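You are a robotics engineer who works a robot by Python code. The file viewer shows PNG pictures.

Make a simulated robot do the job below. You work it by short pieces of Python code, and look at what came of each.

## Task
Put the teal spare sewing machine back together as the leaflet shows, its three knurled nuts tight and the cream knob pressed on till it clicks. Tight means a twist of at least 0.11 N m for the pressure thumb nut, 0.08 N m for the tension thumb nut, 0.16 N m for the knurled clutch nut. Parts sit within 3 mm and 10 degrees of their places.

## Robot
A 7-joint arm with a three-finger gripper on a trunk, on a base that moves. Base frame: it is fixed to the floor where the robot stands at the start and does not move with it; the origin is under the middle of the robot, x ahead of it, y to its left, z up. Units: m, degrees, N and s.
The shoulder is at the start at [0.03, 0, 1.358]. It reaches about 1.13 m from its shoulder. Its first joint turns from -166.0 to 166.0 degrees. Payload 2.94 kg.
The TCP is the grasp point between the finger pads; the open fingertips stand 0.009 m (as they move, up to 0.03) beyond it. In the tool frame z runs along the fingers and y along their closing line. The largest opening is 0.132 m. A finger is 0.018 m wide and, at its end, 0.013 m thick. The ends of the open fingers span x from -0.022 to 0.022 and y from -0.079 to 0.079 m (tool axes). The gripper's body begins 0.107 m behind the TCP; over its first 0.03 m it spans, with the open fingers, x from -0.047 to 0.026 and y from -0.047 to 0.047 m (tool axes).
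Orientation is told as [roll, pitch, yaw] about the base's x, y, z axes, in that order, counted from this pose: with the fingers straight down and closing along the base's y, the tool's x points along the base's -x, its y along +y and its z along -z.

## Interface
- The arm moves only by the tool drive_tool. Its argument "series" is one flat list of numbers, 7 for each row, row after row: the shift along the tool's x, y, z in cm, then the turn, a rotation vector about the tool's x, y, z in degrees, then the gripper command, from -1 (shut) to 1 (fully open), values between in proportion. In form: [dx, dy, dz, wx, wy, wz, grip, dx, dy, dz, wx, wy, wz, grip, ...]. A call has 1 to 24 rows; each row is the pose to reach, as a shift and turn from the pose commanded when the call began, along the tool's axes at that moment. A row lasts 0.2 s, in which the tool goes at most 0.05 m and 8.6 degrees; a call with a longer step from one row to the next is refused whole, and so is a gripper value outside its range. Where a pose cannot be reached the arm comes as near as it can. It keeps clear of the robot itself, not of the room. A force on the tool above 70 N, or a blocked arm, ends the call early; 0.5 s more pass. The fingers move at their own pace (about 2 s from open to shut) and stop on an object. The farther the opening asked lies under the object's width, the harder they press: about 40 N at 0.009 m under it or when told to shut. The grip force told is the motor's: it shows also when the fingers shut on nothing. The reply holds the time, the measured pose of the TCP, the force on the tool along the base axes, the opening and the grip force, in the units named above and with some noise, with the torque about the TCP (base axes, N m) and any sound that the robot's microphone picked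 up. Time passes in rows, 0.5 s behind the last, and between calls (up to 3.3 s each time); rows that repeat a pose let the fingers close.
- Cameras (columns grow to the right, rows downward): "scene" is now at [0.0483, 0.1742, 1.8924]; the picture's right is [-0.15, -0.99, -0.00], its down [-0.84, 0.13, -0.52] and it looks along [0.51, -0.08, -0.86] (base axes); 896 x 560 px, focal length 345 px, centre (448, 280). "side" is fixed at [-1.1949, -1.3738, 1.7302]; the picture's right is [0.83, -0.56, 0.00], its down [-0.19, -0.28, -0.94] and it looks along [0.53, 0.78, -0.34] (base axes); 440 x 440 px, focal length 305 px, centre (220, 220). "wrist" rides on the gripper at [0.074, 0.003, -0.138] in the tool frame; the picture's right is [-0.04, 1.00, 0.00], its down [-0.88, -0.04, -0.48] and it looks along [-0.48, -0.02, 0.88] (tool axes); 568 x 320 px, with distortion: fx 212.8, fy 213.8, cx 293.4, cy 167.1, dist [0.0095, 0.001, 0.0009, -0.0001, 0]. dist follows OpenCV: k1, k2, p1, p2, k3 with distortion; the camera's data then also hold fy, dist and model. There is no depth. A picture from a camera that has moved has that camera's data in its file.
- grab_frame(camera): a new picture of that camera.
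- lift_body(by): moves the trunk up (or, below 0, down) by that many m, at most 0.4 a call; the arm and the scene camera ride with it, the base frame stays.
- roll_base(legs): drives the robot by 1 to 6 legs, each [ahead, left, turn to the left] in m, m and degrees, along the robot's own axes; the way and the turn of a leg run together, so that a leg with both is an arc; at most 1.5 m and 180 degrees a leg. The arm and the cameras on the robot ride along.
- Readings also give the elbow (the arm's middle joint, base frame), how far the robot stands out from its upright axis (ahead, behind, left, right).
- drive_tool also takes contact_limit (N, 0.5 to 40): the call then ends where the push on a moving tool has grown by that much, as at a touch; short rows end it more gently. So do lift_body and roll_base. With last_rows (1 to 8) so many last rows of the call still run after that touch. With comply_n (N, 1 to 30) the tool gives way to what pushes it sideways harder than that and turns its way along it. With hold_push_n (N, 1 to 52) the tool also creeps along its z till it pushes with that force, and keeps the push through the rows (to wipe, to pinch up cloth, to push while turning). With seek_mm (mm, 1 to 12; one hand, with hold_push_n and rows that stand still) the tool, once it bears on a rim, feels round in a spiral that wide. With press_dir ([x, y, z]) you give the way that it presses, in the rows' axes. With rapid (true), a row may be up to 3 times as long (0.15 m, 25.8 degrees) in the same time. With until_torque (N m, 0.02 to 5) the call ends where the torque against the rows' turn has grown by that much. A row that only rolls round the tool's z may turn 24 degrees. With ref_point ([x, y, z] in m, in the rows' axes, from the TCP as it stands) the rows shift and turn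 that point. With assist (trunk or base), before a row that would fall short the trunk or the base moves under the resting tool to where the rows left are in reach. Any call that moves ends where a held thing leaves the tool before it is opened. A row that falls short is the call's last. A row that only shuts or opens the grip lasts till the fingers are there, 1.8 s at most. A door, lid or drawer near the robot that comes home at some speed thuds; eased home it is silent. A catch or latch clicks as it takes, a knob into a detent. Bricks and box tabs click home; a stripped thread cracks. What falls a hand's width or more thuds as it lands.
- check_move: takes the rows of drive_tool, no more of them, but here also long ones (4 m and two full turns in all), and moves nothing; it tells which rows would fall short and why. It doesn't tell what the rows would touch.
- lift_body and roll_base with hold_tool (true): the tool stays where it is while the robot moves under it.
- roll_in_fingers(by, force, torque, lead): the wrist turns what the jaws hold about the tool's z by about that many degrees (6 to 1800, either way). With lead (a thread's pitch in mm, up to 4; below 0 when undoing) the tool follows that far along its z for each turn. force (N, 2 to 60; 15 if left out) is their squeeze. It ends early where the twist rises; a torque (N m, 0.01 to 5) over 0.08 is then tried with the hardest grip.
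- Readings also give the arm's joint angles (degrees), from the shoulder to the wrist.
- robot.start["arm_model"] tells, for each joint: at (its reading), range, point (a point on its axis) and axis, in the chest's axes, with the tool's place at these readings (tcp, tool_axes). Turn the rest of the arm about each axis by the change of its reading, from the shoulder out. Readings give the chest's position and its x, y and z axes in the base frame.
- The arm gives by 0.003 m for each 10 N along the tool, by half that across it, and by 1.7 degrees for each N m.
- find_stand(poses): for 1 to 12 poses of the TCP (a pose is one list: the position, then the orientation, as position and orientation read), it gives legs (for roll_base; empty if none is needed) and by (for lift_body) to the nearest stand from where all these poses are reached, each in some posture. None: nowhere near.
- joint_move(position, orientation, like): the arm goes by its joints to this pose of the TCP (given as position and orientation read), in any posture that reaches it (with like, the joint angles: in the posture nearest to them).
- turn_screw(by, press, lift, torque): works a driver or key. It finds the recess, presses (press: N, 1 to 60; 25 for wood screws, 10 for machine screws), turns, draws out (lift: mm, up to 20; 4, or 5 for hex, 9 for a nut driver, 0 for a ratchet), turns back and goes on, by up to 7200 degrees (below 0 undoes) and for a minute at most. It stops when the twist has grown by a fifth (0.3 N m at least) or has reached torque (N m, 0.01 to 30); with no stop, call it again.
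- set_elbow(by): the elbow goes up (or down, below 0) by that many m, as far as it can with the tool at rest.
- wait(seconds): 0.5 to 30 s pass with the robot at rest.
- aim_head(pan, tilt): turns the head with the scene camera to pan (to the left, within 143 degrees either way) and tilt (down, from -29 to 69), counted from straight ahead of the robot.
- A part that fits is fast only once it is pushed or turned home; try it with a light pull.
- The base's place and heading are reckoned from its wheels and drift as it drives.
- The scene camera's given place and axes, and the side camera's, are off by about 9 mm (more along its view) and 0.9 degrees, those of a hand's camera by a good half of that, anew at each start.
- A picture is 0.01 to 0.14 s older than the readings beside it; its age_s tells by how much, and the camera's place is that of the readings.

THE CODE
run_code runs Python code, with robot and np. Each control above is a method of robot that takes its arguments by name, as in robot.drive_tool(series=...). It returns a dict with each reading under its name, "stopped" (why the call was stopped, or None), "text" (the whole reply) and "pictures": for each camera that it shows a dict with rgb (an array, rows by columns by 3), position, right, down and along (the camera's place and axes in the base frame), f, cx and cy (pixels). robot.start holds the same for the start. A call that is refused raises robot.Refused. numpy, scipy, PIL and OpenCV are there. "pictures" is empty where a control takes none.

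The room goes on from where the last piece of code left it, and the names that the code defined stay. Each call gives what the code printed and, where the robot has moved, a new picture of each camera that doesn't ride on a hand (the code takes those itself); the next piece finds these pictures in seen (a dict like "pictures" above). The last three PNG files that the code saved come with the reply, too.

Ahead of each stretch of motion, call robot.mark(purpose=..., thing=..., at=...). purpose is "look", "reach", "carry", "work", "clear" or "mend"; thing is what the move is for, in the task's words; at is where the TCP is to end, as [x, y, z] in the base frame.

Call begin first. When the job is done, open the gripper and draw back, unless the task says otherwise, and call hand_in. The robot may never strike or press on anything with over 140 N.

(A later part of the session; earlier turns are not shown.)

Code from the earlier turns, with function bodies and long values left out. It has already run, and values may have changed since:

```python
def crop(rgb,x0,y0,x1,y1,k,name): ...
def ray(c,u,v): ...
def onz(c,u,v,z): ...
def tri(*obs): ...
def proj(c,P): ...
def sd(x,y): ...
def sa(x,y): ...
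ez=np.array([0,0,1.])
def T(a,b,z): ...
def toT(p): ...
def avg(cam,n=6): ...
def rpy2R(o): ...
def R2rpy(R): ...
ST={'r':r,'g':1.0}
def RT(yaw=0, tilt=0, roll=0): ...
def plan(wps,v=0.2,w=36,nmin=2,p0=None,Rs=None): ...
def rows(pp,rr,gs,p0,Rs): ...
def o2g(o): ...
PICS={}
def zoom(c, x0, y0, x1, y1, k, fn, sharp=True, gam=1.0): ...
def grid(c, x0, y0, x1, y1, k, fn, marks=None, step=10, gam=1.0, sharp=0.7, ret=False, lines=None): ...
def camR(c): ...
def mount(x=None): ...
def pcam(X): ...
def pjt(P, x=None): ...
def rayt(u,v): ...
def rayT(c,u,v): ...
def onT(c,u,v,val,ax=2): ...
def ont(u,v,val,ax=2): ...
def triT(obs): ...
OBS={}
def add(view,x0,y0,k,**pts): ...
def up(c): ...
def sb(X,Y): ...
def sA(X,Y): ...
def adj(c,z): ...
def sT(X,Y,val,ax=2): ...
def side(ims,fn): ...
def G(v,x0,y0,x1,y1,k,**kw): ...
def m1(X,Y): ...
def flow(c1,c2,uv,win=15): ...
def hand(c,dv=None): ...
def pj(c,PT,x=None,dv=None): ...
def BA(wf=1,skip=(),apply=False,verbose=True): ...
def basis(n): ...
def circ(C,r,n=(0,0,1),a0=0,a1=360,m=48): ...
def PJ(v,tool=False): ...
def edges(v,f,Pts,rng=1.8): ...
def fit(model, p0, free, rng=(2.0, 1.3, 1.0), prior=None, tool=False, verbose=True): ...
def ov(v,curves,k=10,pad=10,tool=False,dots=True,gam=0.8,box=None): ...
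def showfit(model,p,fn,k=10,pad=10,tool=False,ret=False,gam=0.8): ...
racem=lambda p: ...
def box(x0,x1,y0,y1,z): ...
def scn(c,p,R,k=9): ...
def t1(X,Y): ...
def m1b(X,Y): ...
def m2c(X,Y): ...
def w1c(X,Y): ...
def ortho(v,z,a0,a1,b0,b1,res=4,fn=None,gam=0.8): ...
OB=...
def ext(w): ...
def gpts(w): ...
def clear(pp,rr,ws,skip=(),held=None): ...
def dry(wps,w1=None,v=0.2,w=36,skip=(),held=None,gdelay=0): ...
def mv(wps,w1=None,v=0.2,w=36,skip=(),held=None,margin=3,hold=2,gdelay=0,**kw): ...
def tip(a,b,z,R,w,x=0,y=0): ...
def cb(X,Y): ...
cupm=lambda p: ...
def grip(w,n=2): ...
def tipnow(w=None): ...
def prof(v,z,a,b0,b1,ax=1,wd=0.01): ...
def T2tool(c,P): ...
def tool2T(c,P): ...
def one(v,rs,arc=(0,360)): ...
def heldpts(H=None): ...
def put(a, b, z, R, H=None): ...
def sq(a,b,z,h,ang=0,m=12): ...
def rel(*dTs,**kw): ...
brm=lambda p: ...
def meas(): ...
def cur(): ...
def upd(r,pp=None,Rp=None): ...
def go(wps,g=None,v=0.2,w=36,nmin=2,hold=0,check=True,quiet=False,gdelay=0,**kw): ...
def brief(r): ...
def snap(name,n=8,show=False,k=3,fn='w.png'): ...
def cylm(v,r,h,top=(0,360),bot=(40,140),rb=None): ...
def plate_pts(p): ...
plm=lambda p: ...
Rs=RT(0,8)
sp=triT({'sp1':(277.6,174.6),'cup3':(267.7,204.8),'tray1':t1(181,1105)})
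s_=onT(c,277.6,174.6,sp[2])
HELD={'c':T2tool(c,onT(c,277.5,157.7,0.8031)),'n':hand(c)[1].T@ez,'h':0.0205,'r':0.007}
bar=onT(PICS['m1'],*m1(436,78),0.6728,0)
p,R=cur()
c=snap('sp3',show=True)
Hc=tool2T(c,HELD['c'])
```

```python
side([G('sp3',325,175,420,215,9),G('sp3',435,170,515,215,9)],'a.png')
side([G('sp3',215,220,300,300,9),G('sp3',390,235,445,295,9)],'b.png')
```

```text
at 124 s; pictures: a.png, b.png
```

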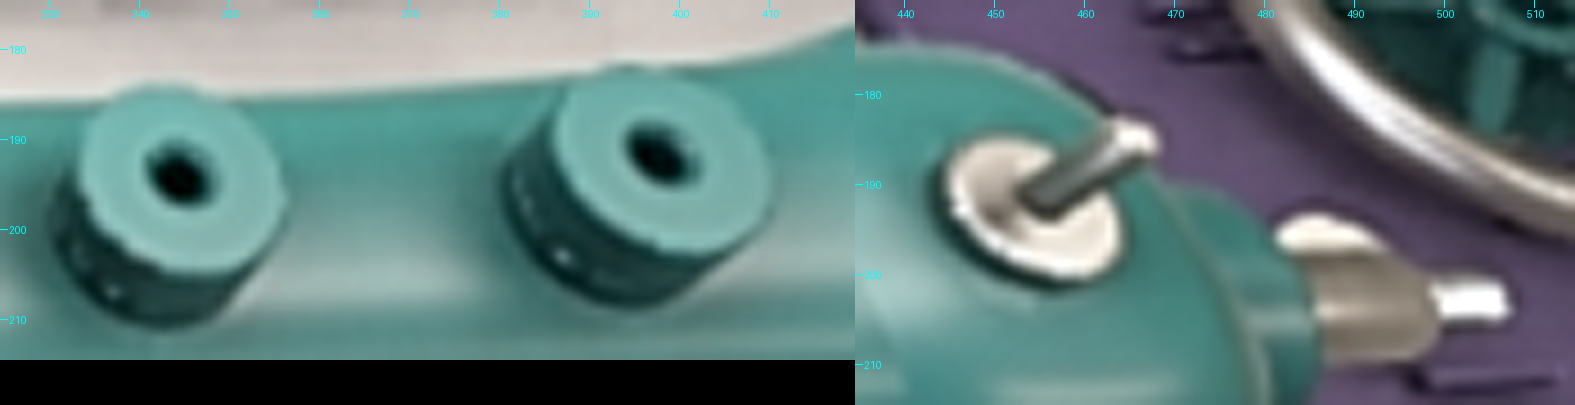

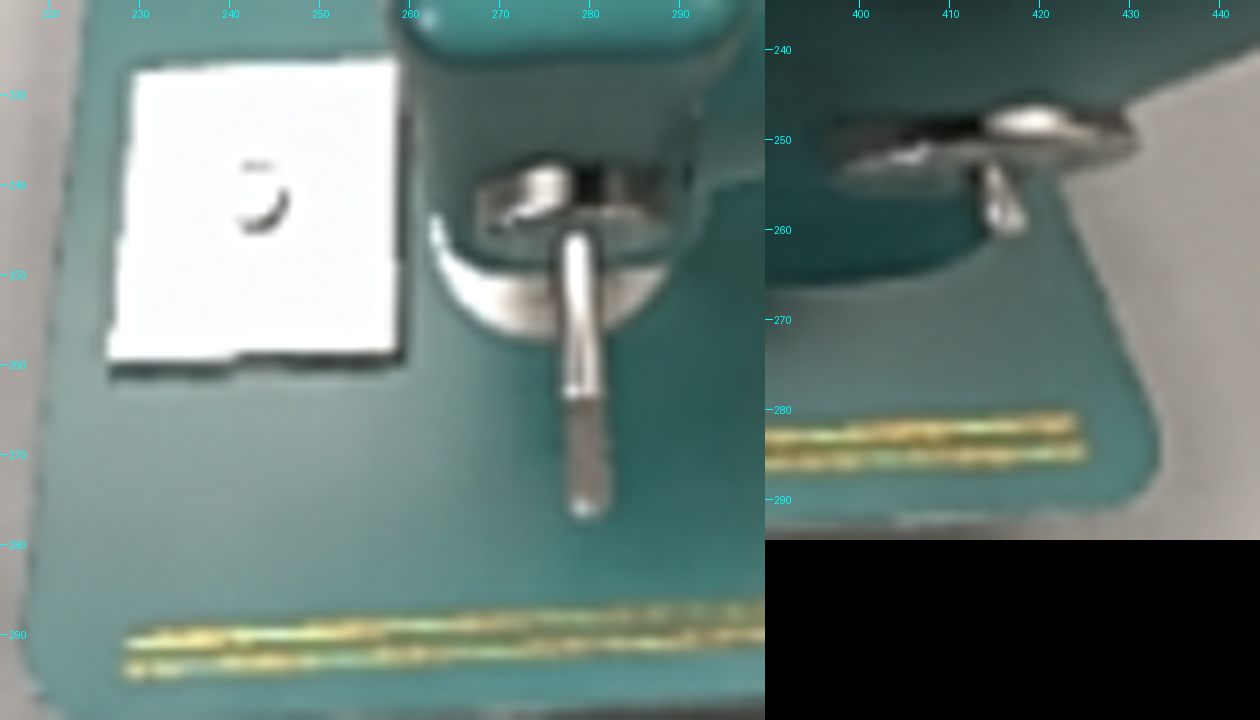

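```python
def ob(view,**pts):
    for n,a in pts.items(): OBS.setdefault(n,{})[view]=a
ob('sp3',bar=(276.5,179.9),barb=(276.5,193.8),boss1=(344.7,193.9),boss2=(397.8,191.7),wtop=(465.4,184.8),wbase=(454.7,191.9),gR1=(423.9,281.3),gR2=(424.9,284.6),gL1=(228.3,290.9),gL2=(228.2,294.0),ktip=(416.6,259.3),stip=(279.6,276.3),sbase=(278.3,244.3),shend=(506.2,203),brown=(1568/3-.5,394/3-.5),feltF=(1598/3-.5,443/3-.5),discF=(1303/3-.5,424/3-.5),washer=(1334/3-.5,484/3-.5))
ob('m1',bar=m1(436,78),barb=m1(432,261),boss1=m1(896,259),stip=m1(450,850),sbase=m1(439,682),shend=m1b(700,265))
ob('m2',shend=(160+669/5-.5,25+293/5-.5))
PT_=BA(1,apply=True)
for n in ['bar','barb','boss1','wtop','wbase','ktip','kbase','stip','sbase','shend','gR1','gL1','pFL','pNL']: print(n,PT_[n])
c=PICS['sp3']; print('boss2',onT(c,397.8,191.7,PT_['boss1'][2]))
Hc=tool2T(c,HELD['c']); print(Hc,toT(hand(c)[1]@HELD['n']), onT(c,276.5,179.9,PT_['bar'][2]))
```

```text
mm [5.2593 2.9968 4.5024] deg [-0.3783 -0.2152 -0.2085] sd [0.4646 0.2711 1.4081] [0.0518 0.0814 0.0608] y [-0.5117  0.6698  0.3743]
br2 8 rms [0.16 0.21] dv [ 0.  -0.2  0.8] [0.02 0.   0.04]
cup1 11 rms [0.11 0.21] dv [ 0.3  0.2 -0.1] [-0.01 -0.    0.02]
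leafL 29 rms [0.04 0.13] dv [-0.3  0.1  0. ] [-0.01  0.   -0.02]
leafR 33 rms [0.06 0.12] dv [-0.  -0.2 -0.2] [0.04 0.02 0.01]
m1 21 rms [0.12 0.23] dv [ 0.7 -0.2  0.3] [-0.   -0.13  0.01]
m2 16 rms [0.12 0.28] dv [ 0.5  0.2 -0.5] [-0.02 -0.01  0.02]
race1 5 rms [0.1  0.04] dv [-0.6  0.1 -0.2] [ 0.  0. -0.]
sp3 17 rms [0.24 0.18] dv [-0.2  0.1  0. ] [ 0.02  0.04 -0.06]
tray1 21 rms [0.11 0.15] dv [-0.3 -0.4  0. ] [-0.01 -0.01 -0.08]
w1 15 rms [0.16 0.19] dv [-0.1  0.1 -0.1] [ 0.   -0.    0.01]
fing [-0.   0.1 -0.   0.6  0.1  0.   0.  -0.3 -0.5  0.   0.2 -0.4]
bar [0.6757 0.5251 1.0474]
barb [0.6758 0.5252 1.0153]
boss1 [0.6727 0.4491 1.0147]
wtop [0.6728 0.3214 1.0259]
wbase [0.673  0.3209 1.0079]
ktip [0.6242 0.3207 0.8844]
kbase [0.632  0.321  0.8838]
stip [0.6029 0.5251 0.9479]
sbase [0.6382 0.5249 0.9472]
shend [0.6723 0.2298 0.9699]
gR1 [0.6009 0.2837 0.8181]
gL1 [0.5993 0.6085 0.8193]
pFL [0.6991 0.6153 0.8198]
pNL [0.6426 0.6149 0.8196]
boss2 [0.6728 0.3892 1.0147]
[0.6733 0.5244 1.0897] [-0.0005  0.0015  1.    ] [0.6757 0.5252 1.0474]
at 124 s; pictures: none, as the robot has not moved
```

```python
ST['pc']=hand(c)[0]
r=rel((0.0022,0.0007,-0.014),(0.0022,0.0007,-0.057),v=0.03,contact_limit=2.5)
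c=snap('sp4'); Hc=tool2T(c,HELD['c']); print(Hc)
G('sp4',245,125,315,205,10,gam=0.7).save('a.png')
```

```text
t 125.8 T [0.6698 0.5244 1.0928] rpy [0.0, -7.7, -21.2] FT [ 0.1  0.  -1. ] MT [0. 0. 0.] open 0.0129 gf 16.1 q [-25.5, 21.6, 14.9, 67.4, -5.9, 70.5, 48.5] elb [0.35 0.22 1.42]
   >> stopped in row 6: the force on the tool changed by as much as was asked; the commanded pose now lies on the row's line, as far along as the tool got
snap sp4 cam-tcp [ 1.5 -0.4  1.4] est-cmd [ 0.8 -0.2  0.7] tip [0.6746 0.5243 1.0636]
[0.6754 0.5248 1.0681]
at 126 s; pictures: scene, side, a.png
```

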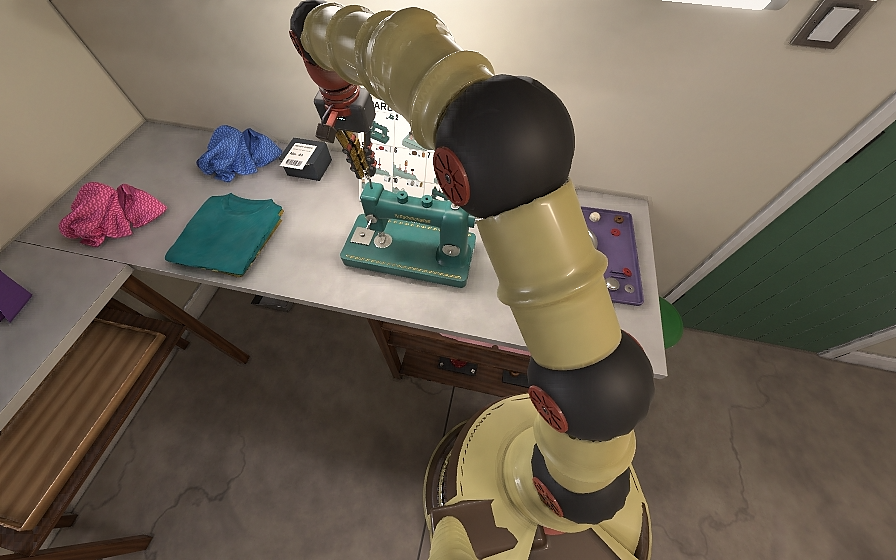

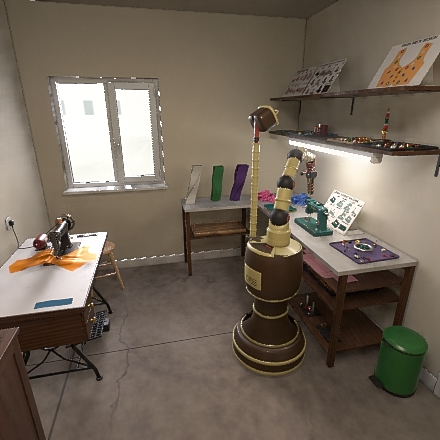

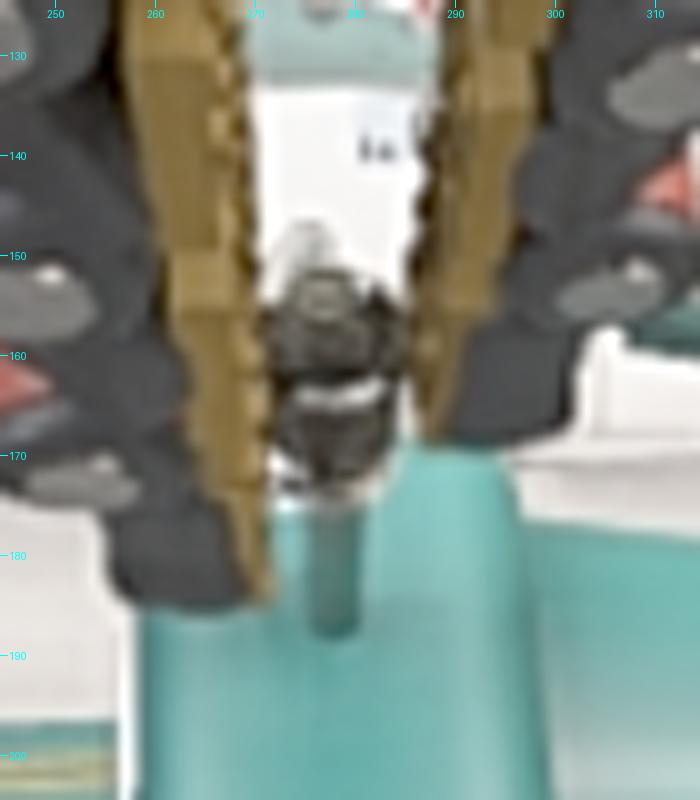

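```python
print('bar base',onT(c,277.9,185.9,1.0153),'foot near edge',onT(c,277.3,175.3,Hc[2]-0.0205))
r=rel((-0.0014,-0.0003,0.001),(-0.0014,-0.0003,-0.035),v=0.02,contact_limit=2.5)
c=snap('sp5'); Hc=tool2T(c,HELD['c']); print(Hc)
G('sp5',245,125,315,205,10,gam=0.7).save('a.png')
```

```text
bar base [0.6765 0.5243 1.0153] foot near edge [0.6703 0.5252 1.0476]
t 127.5 T [0.67   0.5244 1.0937] rpy [0.0, -7.8, -21.2] FT [ 0.5  0.1 -0.1] MT [-0.02 -0.07  0.01] open 0.0129 gf 15.8 q [-25.6, 21.4, 15.0, 67.6, -6.0, 70.4, 48.7] elb [0.35 0.22 1.42]
   >> stopped in row 6: the force on the tool changed by as much as was asked; the commanded pose now lies on the row's line, as far along as the tool got
snap sp5 cam-tcp [ 0.2  1.  -0.4] est-cmd [ 0.1  0.5 -0.2] tip [0.6741 0.5249 1.0636]
[0.6749 0.5255 1.0681]
at 128 s; pictures: scene, side, a.png
```

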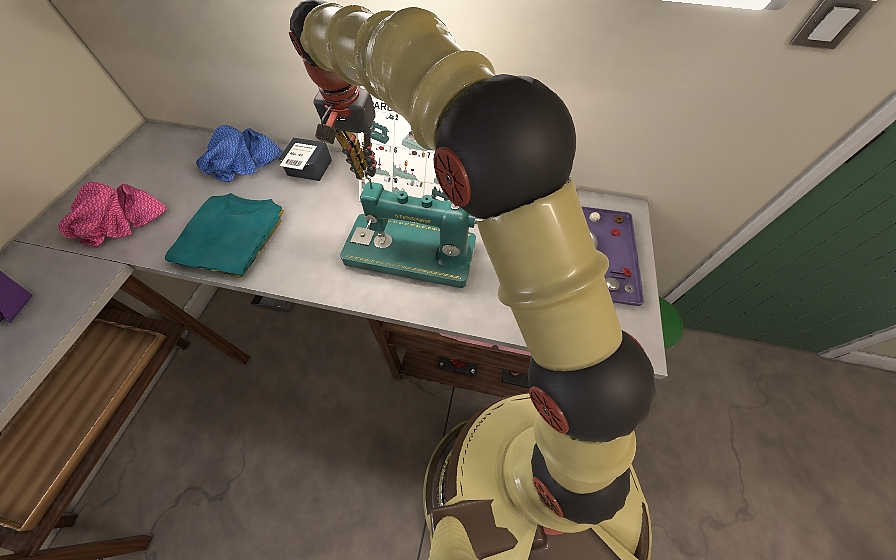

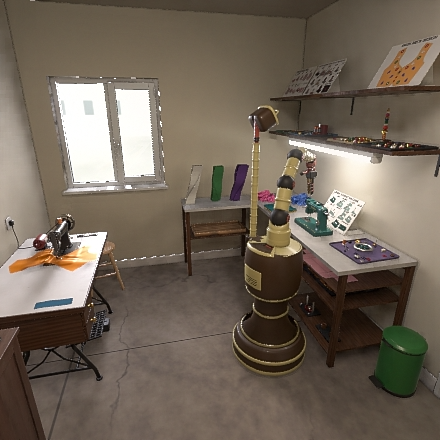

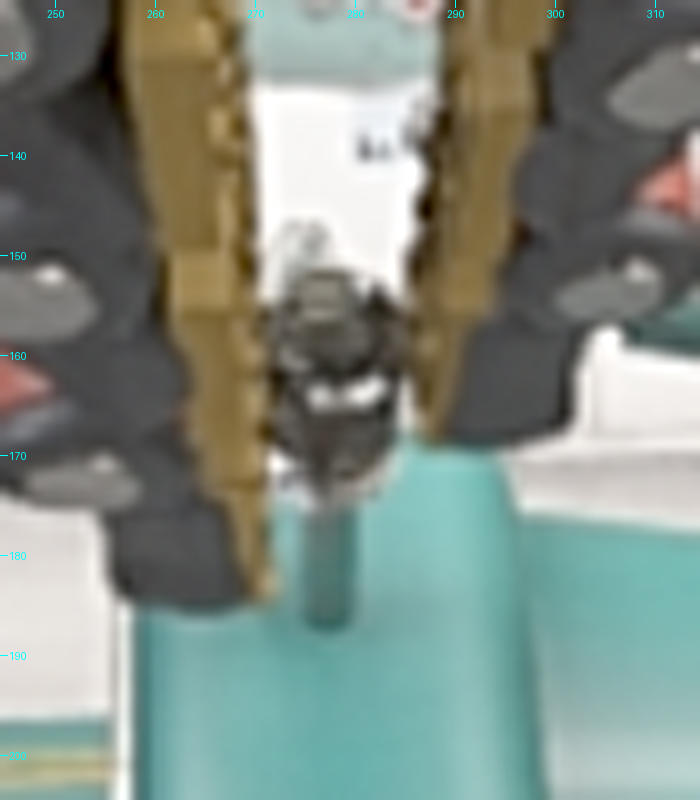

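```python
c2=avg('wrist',24); PICS['sp5']['rgb']=c2['rgb']; PICS['sp5'].pop('flt',None)
n0=HELD['n']; L=[circ(HELD['c'],0.0068,n0,m=24),circ(HELD['c']-0.0205*n0,0.0068,n0,m=24)]
ims=[G(v,262,145,294,192,13,gam=1.0,sharp=0.4,step=5) for v in ('sp2','sp3','sp4','sp5')]
side(ims,'a.png')
for P in L: q_=pjt(P); print(q_.min(0),q_.max(0))
nz=np.array([0,0,-1.]); q_=pjt(circ(HELD['c']-0.0205*nz,0.0068,nz)); print(q_.min(0),q_.max(0))
for v in ('sp3','sp4','sp5'): print(v,pj(PICS[v],[PT_['bar'],PT_['barb'],PT_['boss1']]).round(1).tolist())
side([G(v,325,160,425,215,6) for v in ('sp4','sp5')],'b.png')
```

```text
[269.3901 151.0255] [285.586  164.4247]
[270.0663 164.1788] [284.8838 176.9687]
[269.9219 161.1073] [284.6944 174.6542]
sp3 [[276.6, 179.9], [276.6, 193.8], [344.6, 193.9]]
sp4 [[277.1, 170.4], [277.0, 186.6], [350.8, 186.7]]
sp5 [[277.8, 169.9], [277.7, 186.1], [351.4, 186.2]]
at 128 s; pictures: a.png, b.png
```

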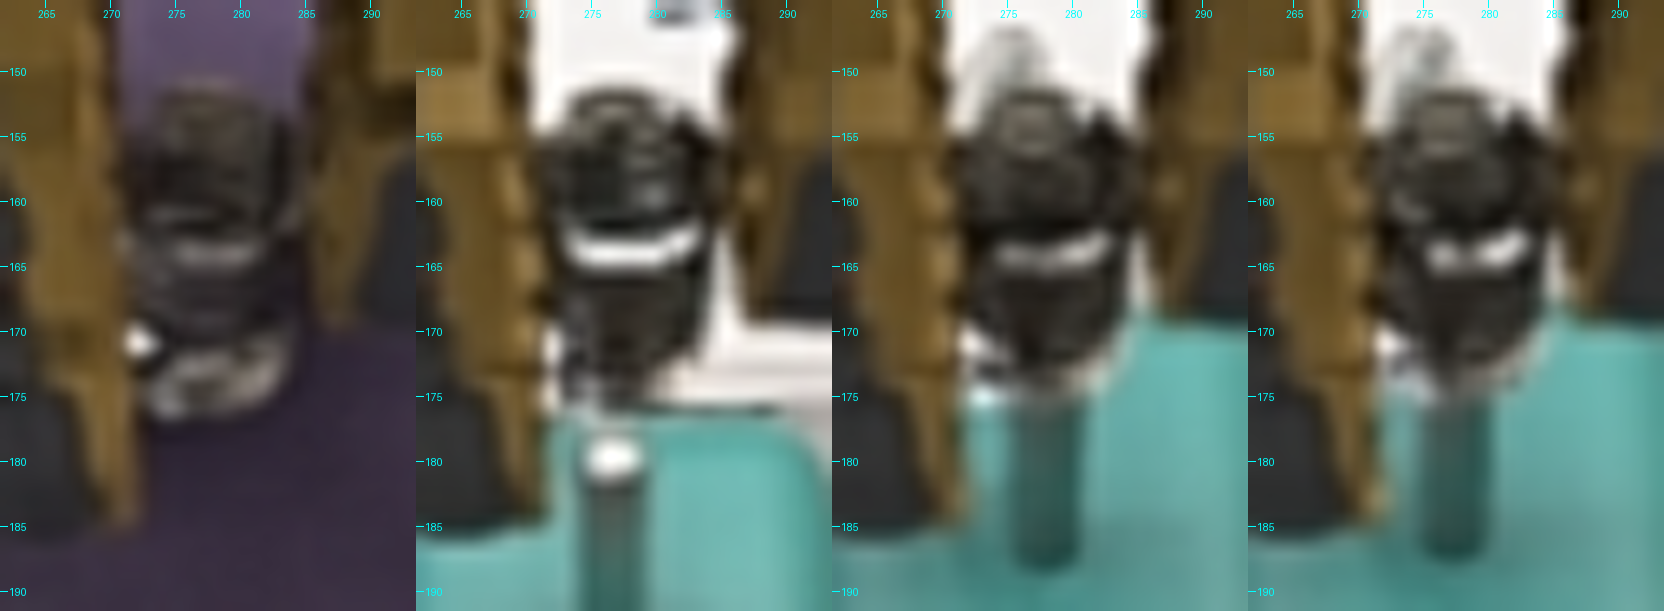

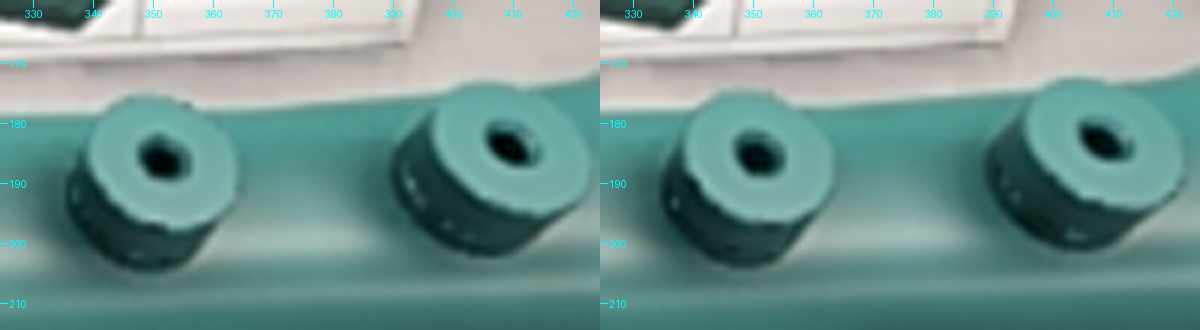

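```python
def seek(dirT,push=8,mm=2,n=4,g=None,**kw):
    p,R=cur(); g=ST['g'] if g is None else g
    r=robot.drive_tool(series=[0,0,0,0,0,0,g]*n,hold_push_n=push,seek_mm=mm,press_dir=[float(a) for a in R.T@T(*dirT)],**kw)
    ST['g']=g; upd(r,None,R); ST['pc']=meas()[0]; brief(r); return r
robot.mark(purpose='work',thing='pressure spring',at=list(put(0.6757,0.5251,1.036,Rs)))
grip(0.0065,2)
r=seek((0,0,-1),8,2)
c=snap('sp6'); Hc=tool2T(c,HELD['c']); print(Hc)
G('sp6',245,125,315,205,10,gam=0.7).save('a.png')
```

```text
t 128.1 T [0.67   0.5245 1.0937] rpy [-0.2, -7.7, -21.2] FT [-0.1 -0.1  0.2] MT [ 0.   -0.01 -0.01] open 0.0129 gf 23.2 q [-25.6, 21.5, 14.9, 67.5, -6.0, 70.6, 48.6] elb [0.35 0.22 1.42]
t 137.8 T [0.6738 0.5252 1.0604] rpy [-0.4, -7.1, -21.1] FT [ 3.3 -0.1  5. ] MT [-0.01  0.08  0.  ] open 0.0123 gf 22.7 q [-25.2, 22.9, 16.4, 68.0, -5.7, 68.0, 48.3] elb [0.36 0.23 1.42]
   >> the tool went since the first touch: [0.0022, -0.0004, -0.0006]
   >> stopped in row 4: it sank and bears again, or is held from two sides; the commanded pose is now the measured one
snap sp6 cam-tcp [-0.8  0.4 -1. ] est-cmd [-0.4  0.2 -0.5] tip [0.6771 0.5253 1.0299]
[0.6779 0.5259 1.0344]
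at 138 s; pictures: scene, side, a.png
```

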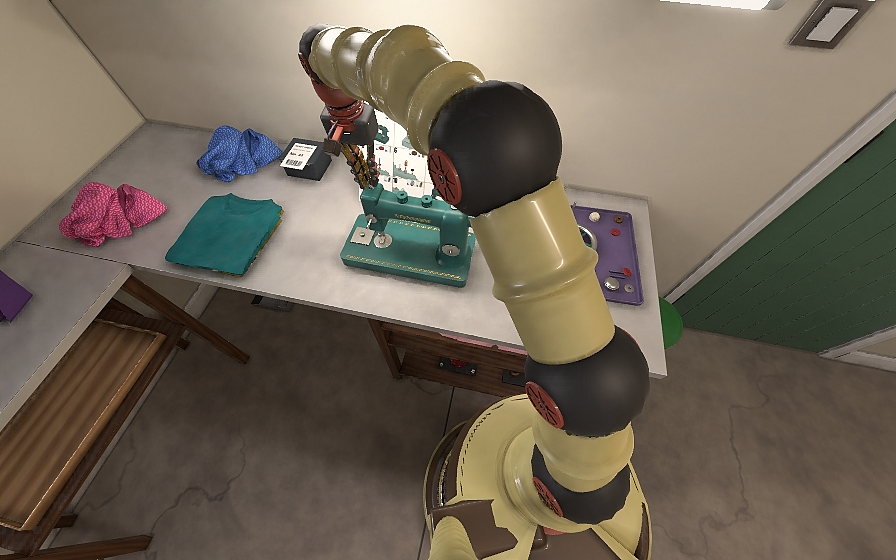

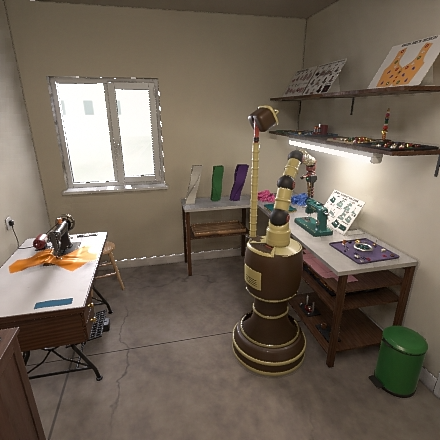

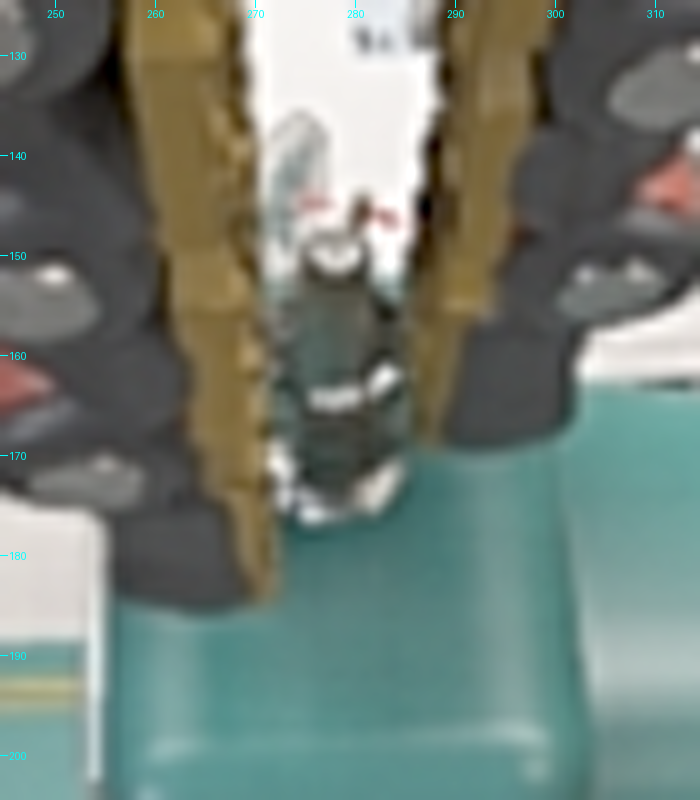

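```python
robot.mark(purpose='clear',thing='pressure spring',at=list(cur()[0]+T(-0.012,0,0.04)))
r=rel((-0.001,0,0.0012),g=o2g(0.022),nmin=2,hold=1,quiet=True)
r=rel((-0.002,0,0.024),(-0.014,0,0.04),v=0.1,hold=1,g=o2g(0.033))
c=snap('sp7')
side([G('sp7',240,135,320,215,9,gam=0.8),ortho('bob1',0.795,0.895,0.97,-0.025,0.055,9)],'a.png')
side([G('cup1',0,140,48,180,12),G('leafR',435,160,475,190,14),G('m2',318,60,348,82,16)],'b.png')
```

```text
t 141.1 T [0.6589 0.5263 1.102 ] rpy [0.0, -7.2, -21.2] FT [0.5 0.5 0. ] MT [-0.01 -0.01 -0.01] open 0.0329 gf 0.0 q [-26.2, 20.8, 14.8, 67.8, -5.7, 71.6, 49.0] elb [0.34 0.22 1.43]
snap sp7 cam-tcp [-1.   0.3  0.3] est-cmd [-0.5  0.5  0.7] tip [0.6622 0.5264 1.0726]
at 141 s; pictures: scene, side, a.png, b.png
```

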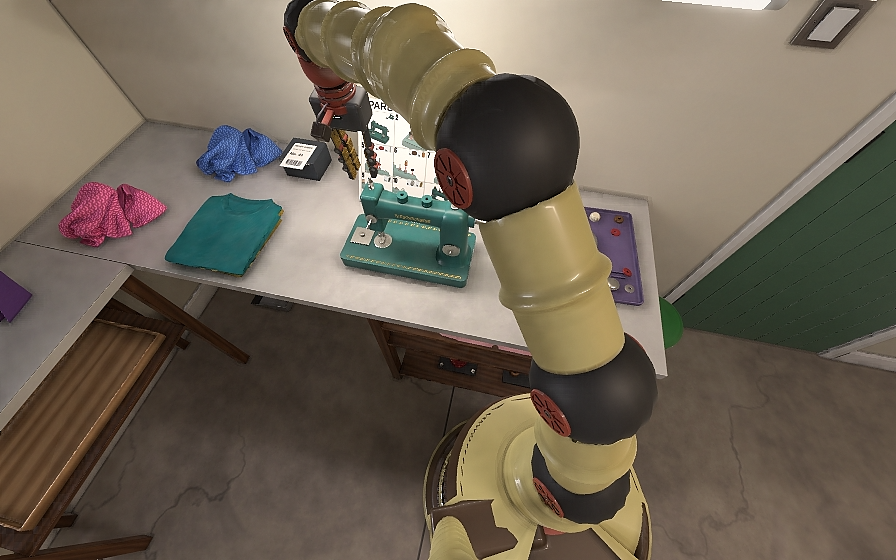

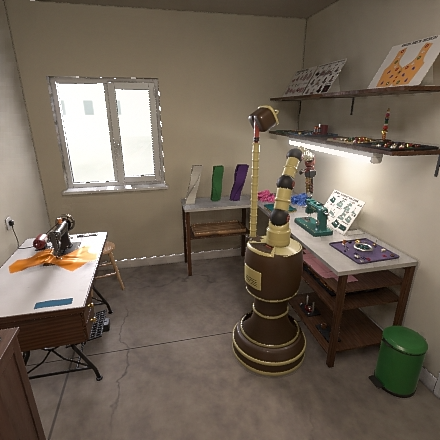

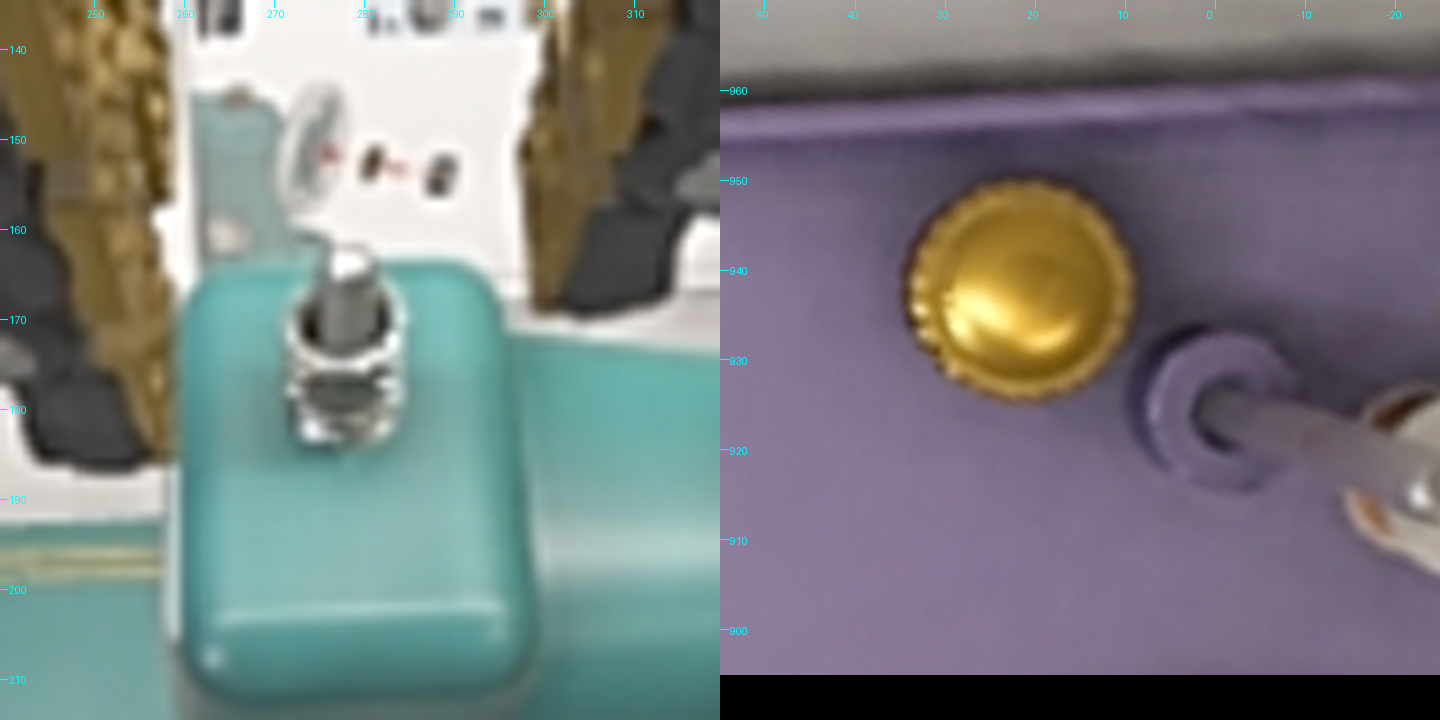

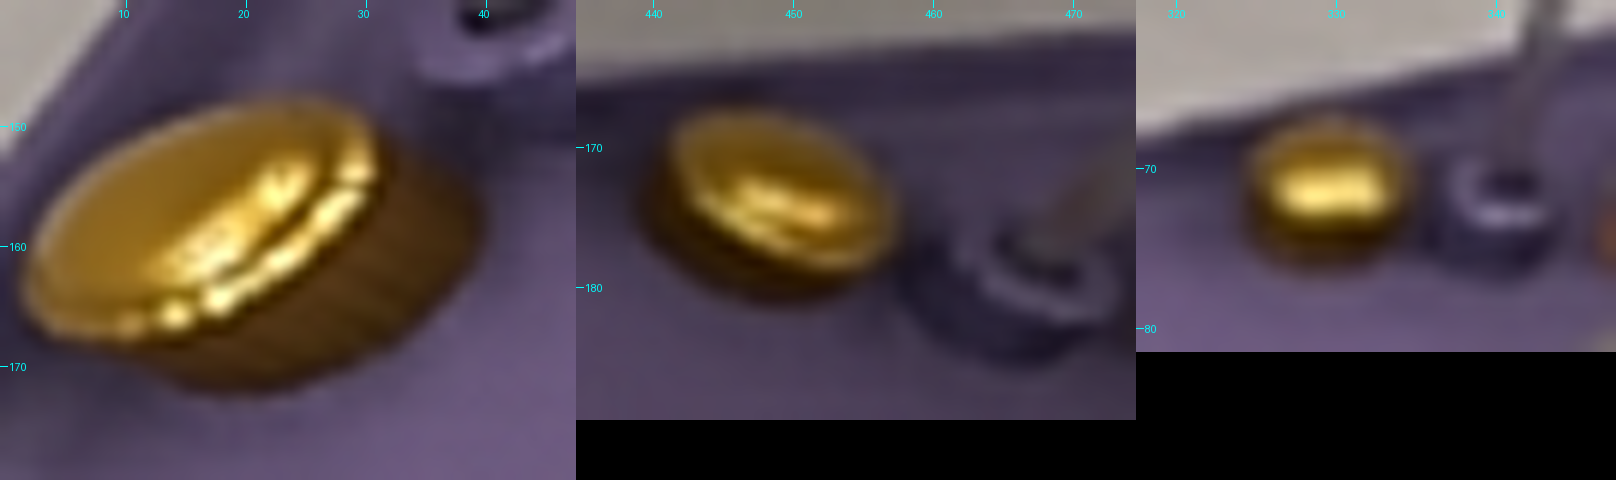

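```python
nutm=lambda p:[('bob1',circ([p['a'],p['b'],p['z']],p['ro'],a0=150,a1=390)),('cup1',circ([p['a'],p['b'],p['z']],p['ro'],a0=-90,a1=-70,m=6)),('cup1',circ([p['a'],p['b'],p['z']],p['ro'],a0=30,a1=80,m=10))]
print(triT({'cup1':(16.3,157.7),'bob1':tuple(pj(PICS['bob1'],[0.9377,0.0215,0.795])[0]),'leafR':(449.5,173)}))
Rn=RT(20,0); nut=dict(a=0.9377,b=0.0215,z=0.795,ro=0.0122)
OB.pop('bnut')
robot.mark(purpose='reach',thing='pressure thumb nut',at=list(tip(nut['a'],nut['b'],0.788,Rn,0.024)))
mv([(T(0.615,0.36,1.09),RT(3,7)),(T(0.63,0.17,1.01),RT(8,5)),(T(0.78,0.06,0.93),RT(15,2)),(T(0.91,0.03,0.89),Rn),(tip(nut['a']-0.002,nut['b']+0.001,0.822,Rn,0.032),Rn)],w1=0.032,v=0.22,margin=2)
c=snap('n1',show=True)
nut=fit(one('n1',['ro'],(-100,100)),nut,['a','b'],rng=(2,1.3,1))
ov('n1',[circ([nut['a'],nut['b'],nut['z']],nut['ro'])],k=9,box=(225,125,335,225),gam=0.7).save('a.png')
```

```text
[0.9375 0.0214 0.7932]
clearance mm {'pinF': 1.1, 'pillar': 16.3, 'bar': 24.2}
Traceback (most recent call last):
  File "code70", line 7, in <module>
    mv([(T(0.615,0.36,1.09),RT(3,7)),(T(0.63,0.17,1.01),RT(8,5)),(T(0.78,0.06,0.93),RT(15,2)),(T(0.91,0.03,0.89),Rn),(tip(nut['a']-0.002,nut['b']+0.001,0.822,Rn,0.032),Rn)],w1=0.032,v=0.22,margin=2)
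    ~~^^^^^^^^^^^^^^^^^^^^^^^^^^^^^^^^^^^^^^^^^^^^^^^^^^^^^^^^^^^^^^^^^^^^^^^^^^^^^^^^^^^^^^^^^^^^^^^^^^^^^^^^^^^^^^^^^^^^^^^^^^^^^^^^^^^^^^^^^^^^^^^^^^^^^^^^^^^^^^^^^^^^^^^^^^^^^^^^^^^^^^^^^^^^^^^^
  File "code28", line 38, in mv
    if cl and min(cl.values())<margin: raise RuntimeError('too near')
                                       ^^^^^^^^^^^^^^^^^^^^^^^^^^^^^^
RuntimeError: too near
at 141 s; pictures: none, as the robot has not moved
```

```python
nut['z']=0.7935
OB['pinF']=(0.9218,0.9268,-0.0045,0.0005,0.78,0.846)
mv([(T(0.615,0.36,1.09),RT(3,7)),(T(0.63,0.17,1.01),RT(8,5)),(T(0.78,0.06,0.935),RT(15,2)),(T(0.93,0.026,0.895),Rn),(tip(nut['a']-0.001,nut['b']+0.001,0.822,Rn,0.032),Rn)],w1=0.032,v=0.22,margin=2)
c=snap('n1',show=True)
nut=fit(one('n1',['ro'],(-100,100)),nut,['a','b'],rng=(2,1.3,1))
ov('n1',[circ([nut['a'],nut['b'],nut['z']],nut['ro'])],k=9,box=(225,125,335,225),gam=0.7).save('a.png')
```

```text
clearance mm {'pinF': 6.0, 'pillar': 21.2, 'bar': 24.3}
t 146.7 T [0.937  0.0207 0.8485] rpy [0.2, 0.2, -1.2] FT [-0.1  0.3 -0.2] MT [0.03 0.01 0.01] open 0.0329 gf 0.0 q [22.6, 43.6, 18.9, 56.8, 0.1, 60.6, -21.3] elb [0.55 0.02 1.29]
snap n1 cam-tcp [-0.6  1.2  1.1] est-cmd [-0.3  0.6  0.5] tip [0.9366 0.0213 0.8192]
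{'a': 0.9381, 'b': 0.0227, 'z': 0.7935, 'ro': 0.0122} rms px 0.17
at 147 s; pictures: scene, side, w.png, a.png
```

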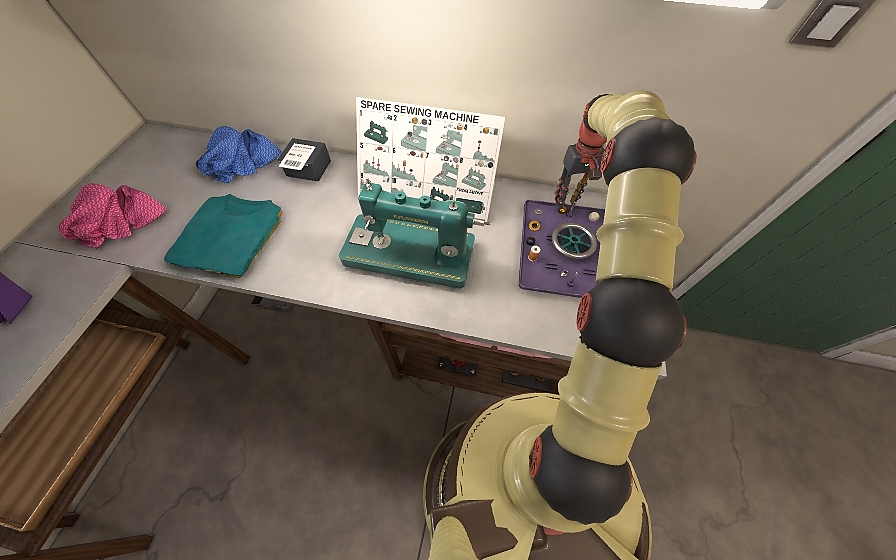

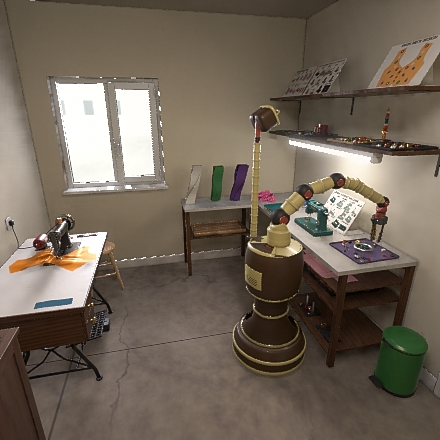

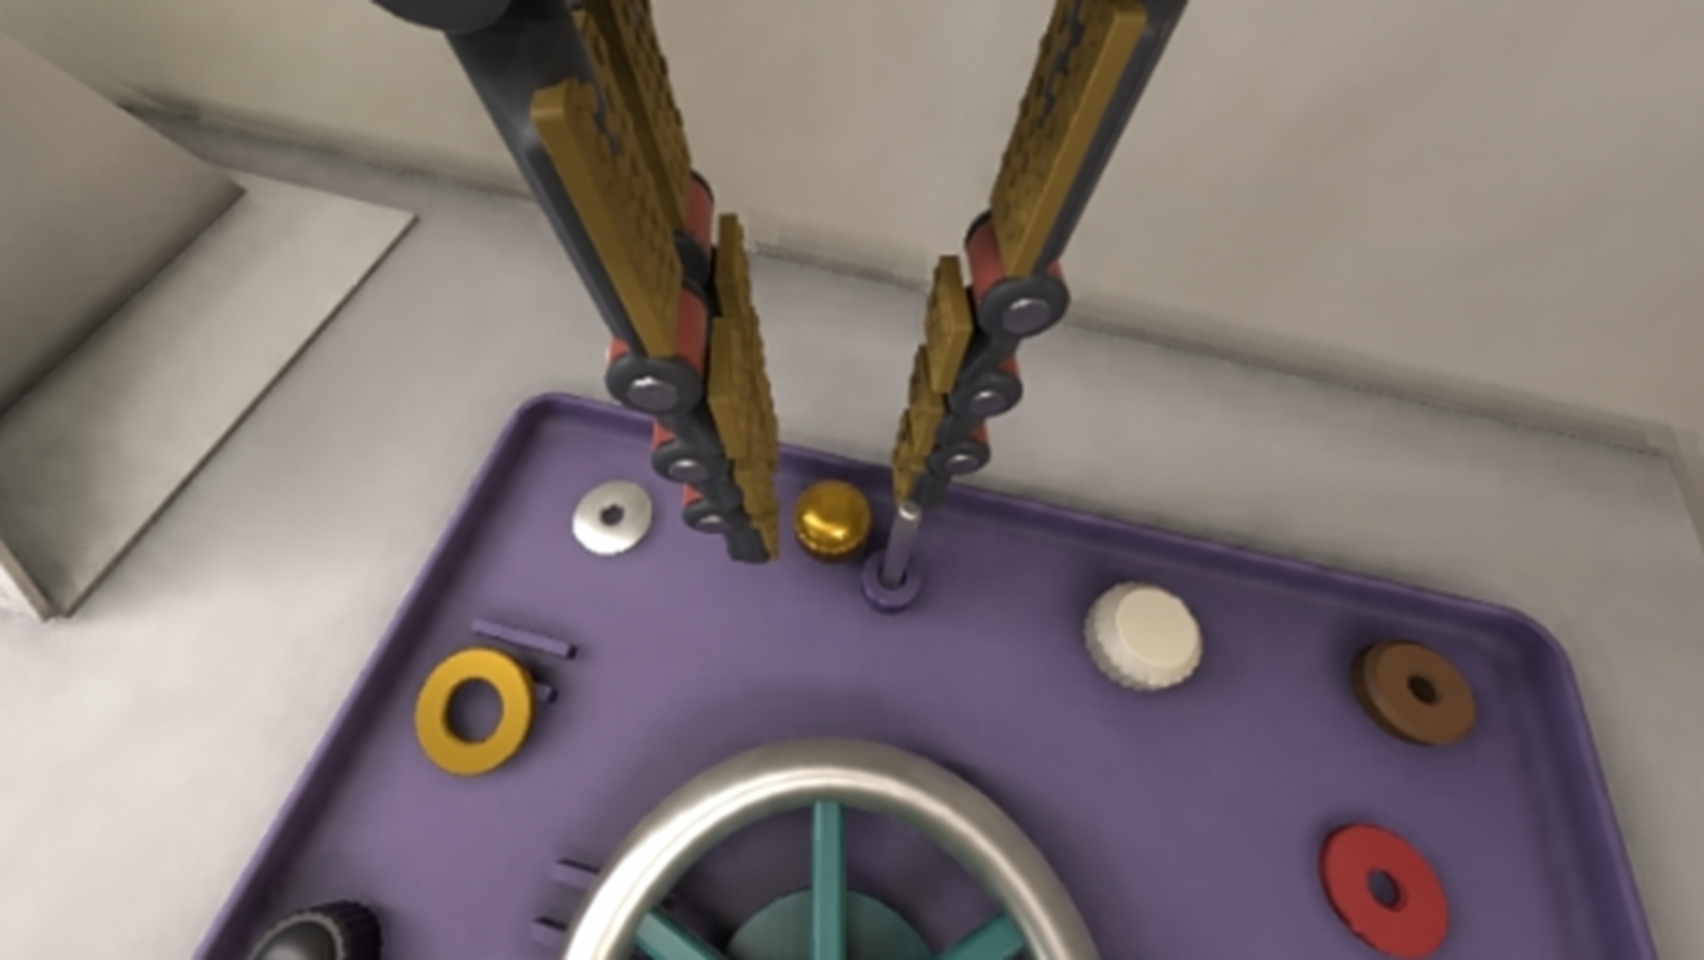

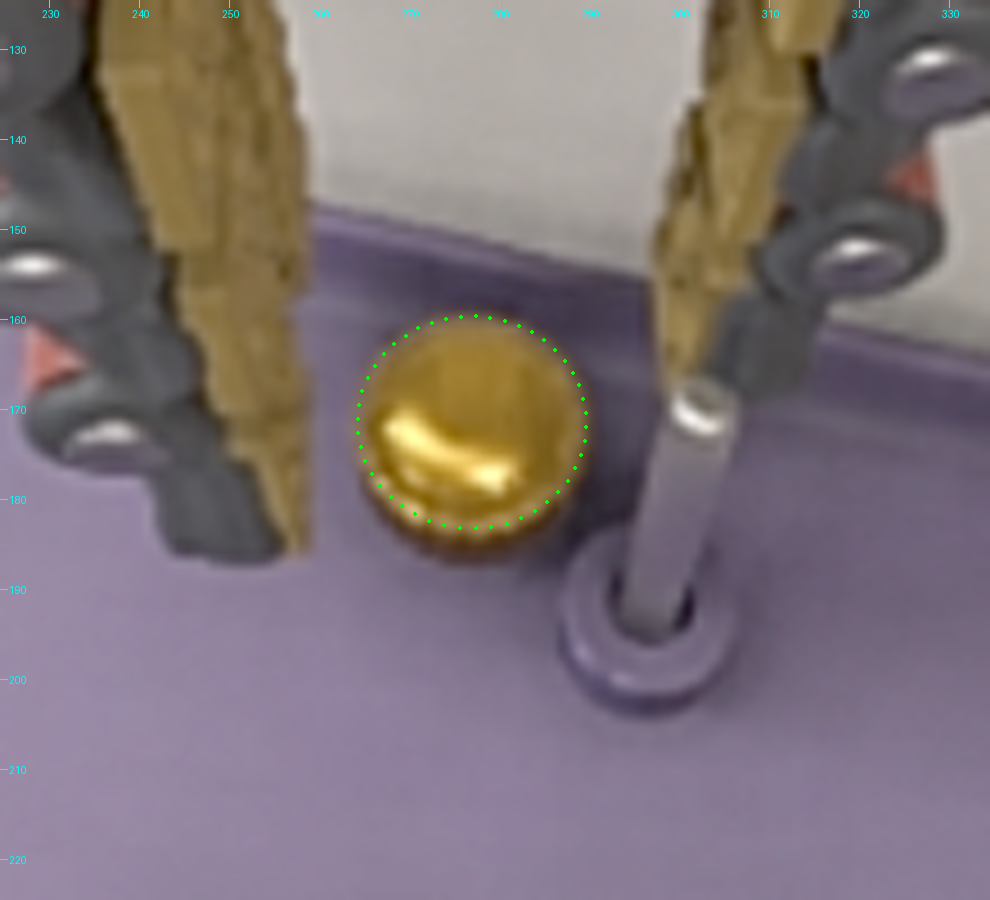

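```python
print('holder',onT(c,296.5,191.5,0.792),'pin top',onT(c,302.2,169.8,0.8435),'rim',onT(c,262,149,0.795),onT(c,325,163,0.795))
ob('n1',pinF=(302.2,169.8))
r=go([(tip(nut['a']-0.0009,nut['b']+0.0002,0.7865,Rn,0.024),Rn)],g=o2g(0.0295),v=0.05,hold=1,contact_limit=3)
print(tipnow())
if not r['stopped']:
    grip(0.018,3)
c=snap('n2')
ov('n2',[circ([nut['a'],nut['b'],nut['z']],nut['ro'])],k=9,box=(235,115,325,205),gam=0.7).save('a.png')
```

```text
holder [ 0.9248 -0.0003  0.792 ] pin top [ 0.9239 -0.0001  0.8435] rim [0.9559 0.044  0.795 ] [ 0.9596 -0.0193  0.795 ]
t 148.7 T [0.937  0.0237 0.8188] rpy [0.2, 0.3, -1.2] FT [-0.9  0.4 -1. ] MT [0.02 0.02 0.03] open 0.0294 gf 0.1 q [22.5, 45.4, 19.8, 56.5, 0.1, 58.3, -21.2] elb [0.56 0.03 1.27]
[0.9371 0.0233 0.7878]
t 150.1 T [0.9373 0.0241 0.8187] rpy [0.3, 0.3, -1.2] FT [-0.   0.1  0. ] MT [ 0.03 -0.02  0.01] open 0.0241 gf 22.0 q [22.4, 45.5, 19.7, 56.4, 0.1, 58.5, -21.2] elb [0.56 0.03 1.27]
snap n2 cam-tcp [ 0.3  0.9 -1.3] est-cmd [0.3 1.2 0.3] tip [0.9371 0.0246 0.7879]
at 150 s; pictures: scene, side, a.png
```

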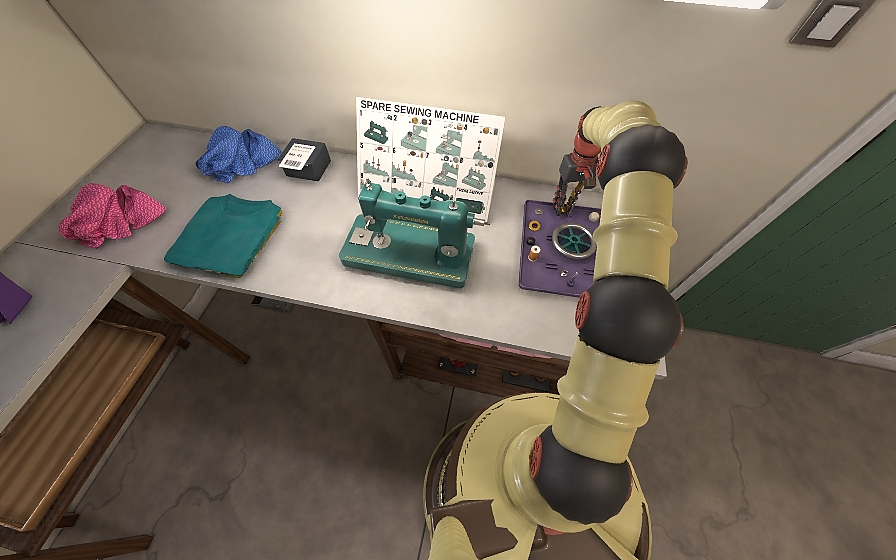

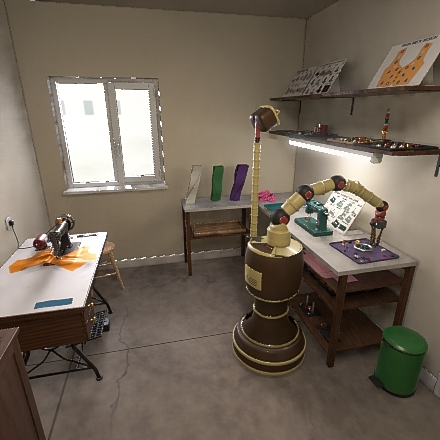

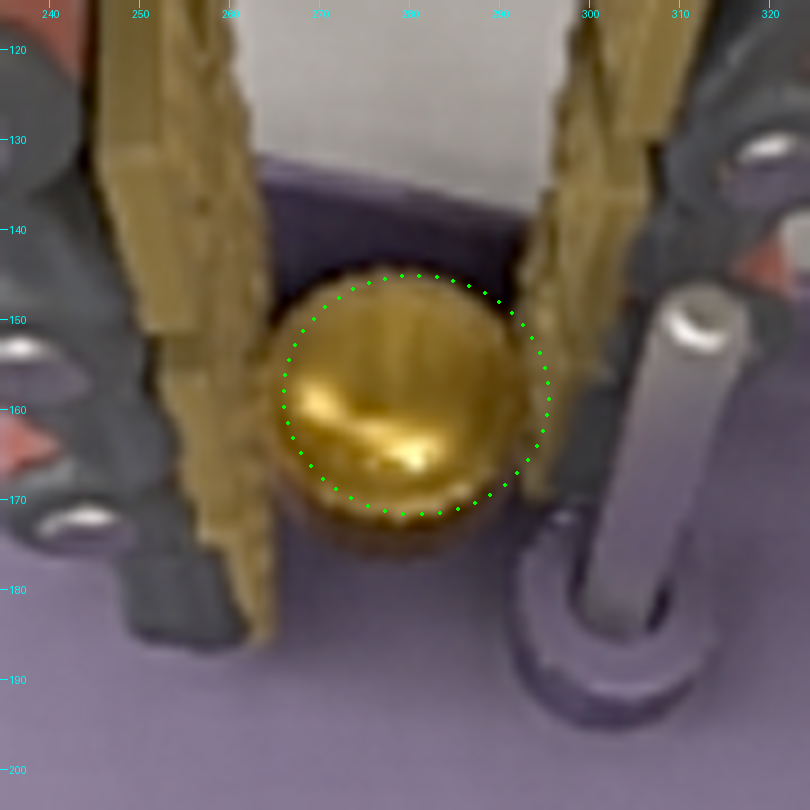

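```python
f=fit(one('n2',['ro'],(-70,70)),dict(nut,b=nut['b']+0.0016),['a','b'],rng=(1.5,1))
f=fit(one('n2',['ro'],(0,360)),f,['a','b'],rng=(1,1))
HELD={'c':T2tool(c,[f['a'],f['b'],f['z']]),'n':hand(c)[1].T@ez,'h':0.011,'r':0.0122}; print(HELD)
OB['bar']=(0.669,0.683,0.518,0.532,1.0,1.048)
bar=PT_['bar'].copy()
Rn2=RT(35,0)
robot.mark(purpose='carry',thing='pressure thumb nut',at=list(put(bar[0],bar[1],bar[2]+0.011,Rn2)))
p,R=cur()
mv([(p+T(-0.002,0.004,0.07),Rn),(T(0.78,0.07,0.935),RT(22,2)),(T(0.63,0.17,1.01),RT(25,4)),(T(0.61,0.36,1.085),RT(30,4)),(T(0.645,0.49,1.095),RT(35,2)),(put(bar[0],bar[1],bar[2]+0.011+0.007,Rn2),Rn2)],held=heldpts(),skip=('table','holdF','pinF'),v=0.22,margin=2)
c=snap('n3',show=True); Hc=tool2T(c,HELD['c']); print(Hc)
side([ov('n3',[circ(Hc,0.0122),circ(bar-[0,0,0.032],0.0068,m=16)],k=10,box=(245,135,315,215),gam=0.7),ov('n3',[circ(PT_['boss1'],0.0115),circ([0.6728,0.3892,1.0147],0.0115),PT_['stip'][None]],k=6,box=(200,170,420,290),gam=0.7)],'a.png')
```

```text
{'a': 0.9378, 'b': 0.0249, 'z': 0.7935, 'ro': 0.0122} rms px 0.35
{'a': 0.9377, 'b': 0.0246, 'z': 0.7935, 'ro': 0.0122} rms px 0.4
{'c': array([-0.0004, -0.0002,  0.0245]), 'n': array([ 0.008 ,  0.0047, -1.    ]), 'h': 0.011, 'r': 0.0122}
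clearance mm {'lamp': 6.2, 'bar': 6.8, 'pillar': 13.3}
t 157.4 T [0.6753 0.5239 1.088 ] rpy [-0.3, 0.1, 13.9] FT [ 0.1 -0.  -0.4] MT [-0.04  0.03  0.  ] open 0.0241 gf 21.3 q [-23.2, 26.5, 13.2, 61.9, -0.3, 78.0, 9.5] elb [0.38 0.23 1.4 ]
snap n3 cam-tcp [-0.4  1.1  1.3] est-cmd [-0.2 -0.  -0.3] tip [0.6752 0.5243 1.0585]
[0.6757 0.5244 1.0641]
at 157 s; pictures: scene, side, w.png
```

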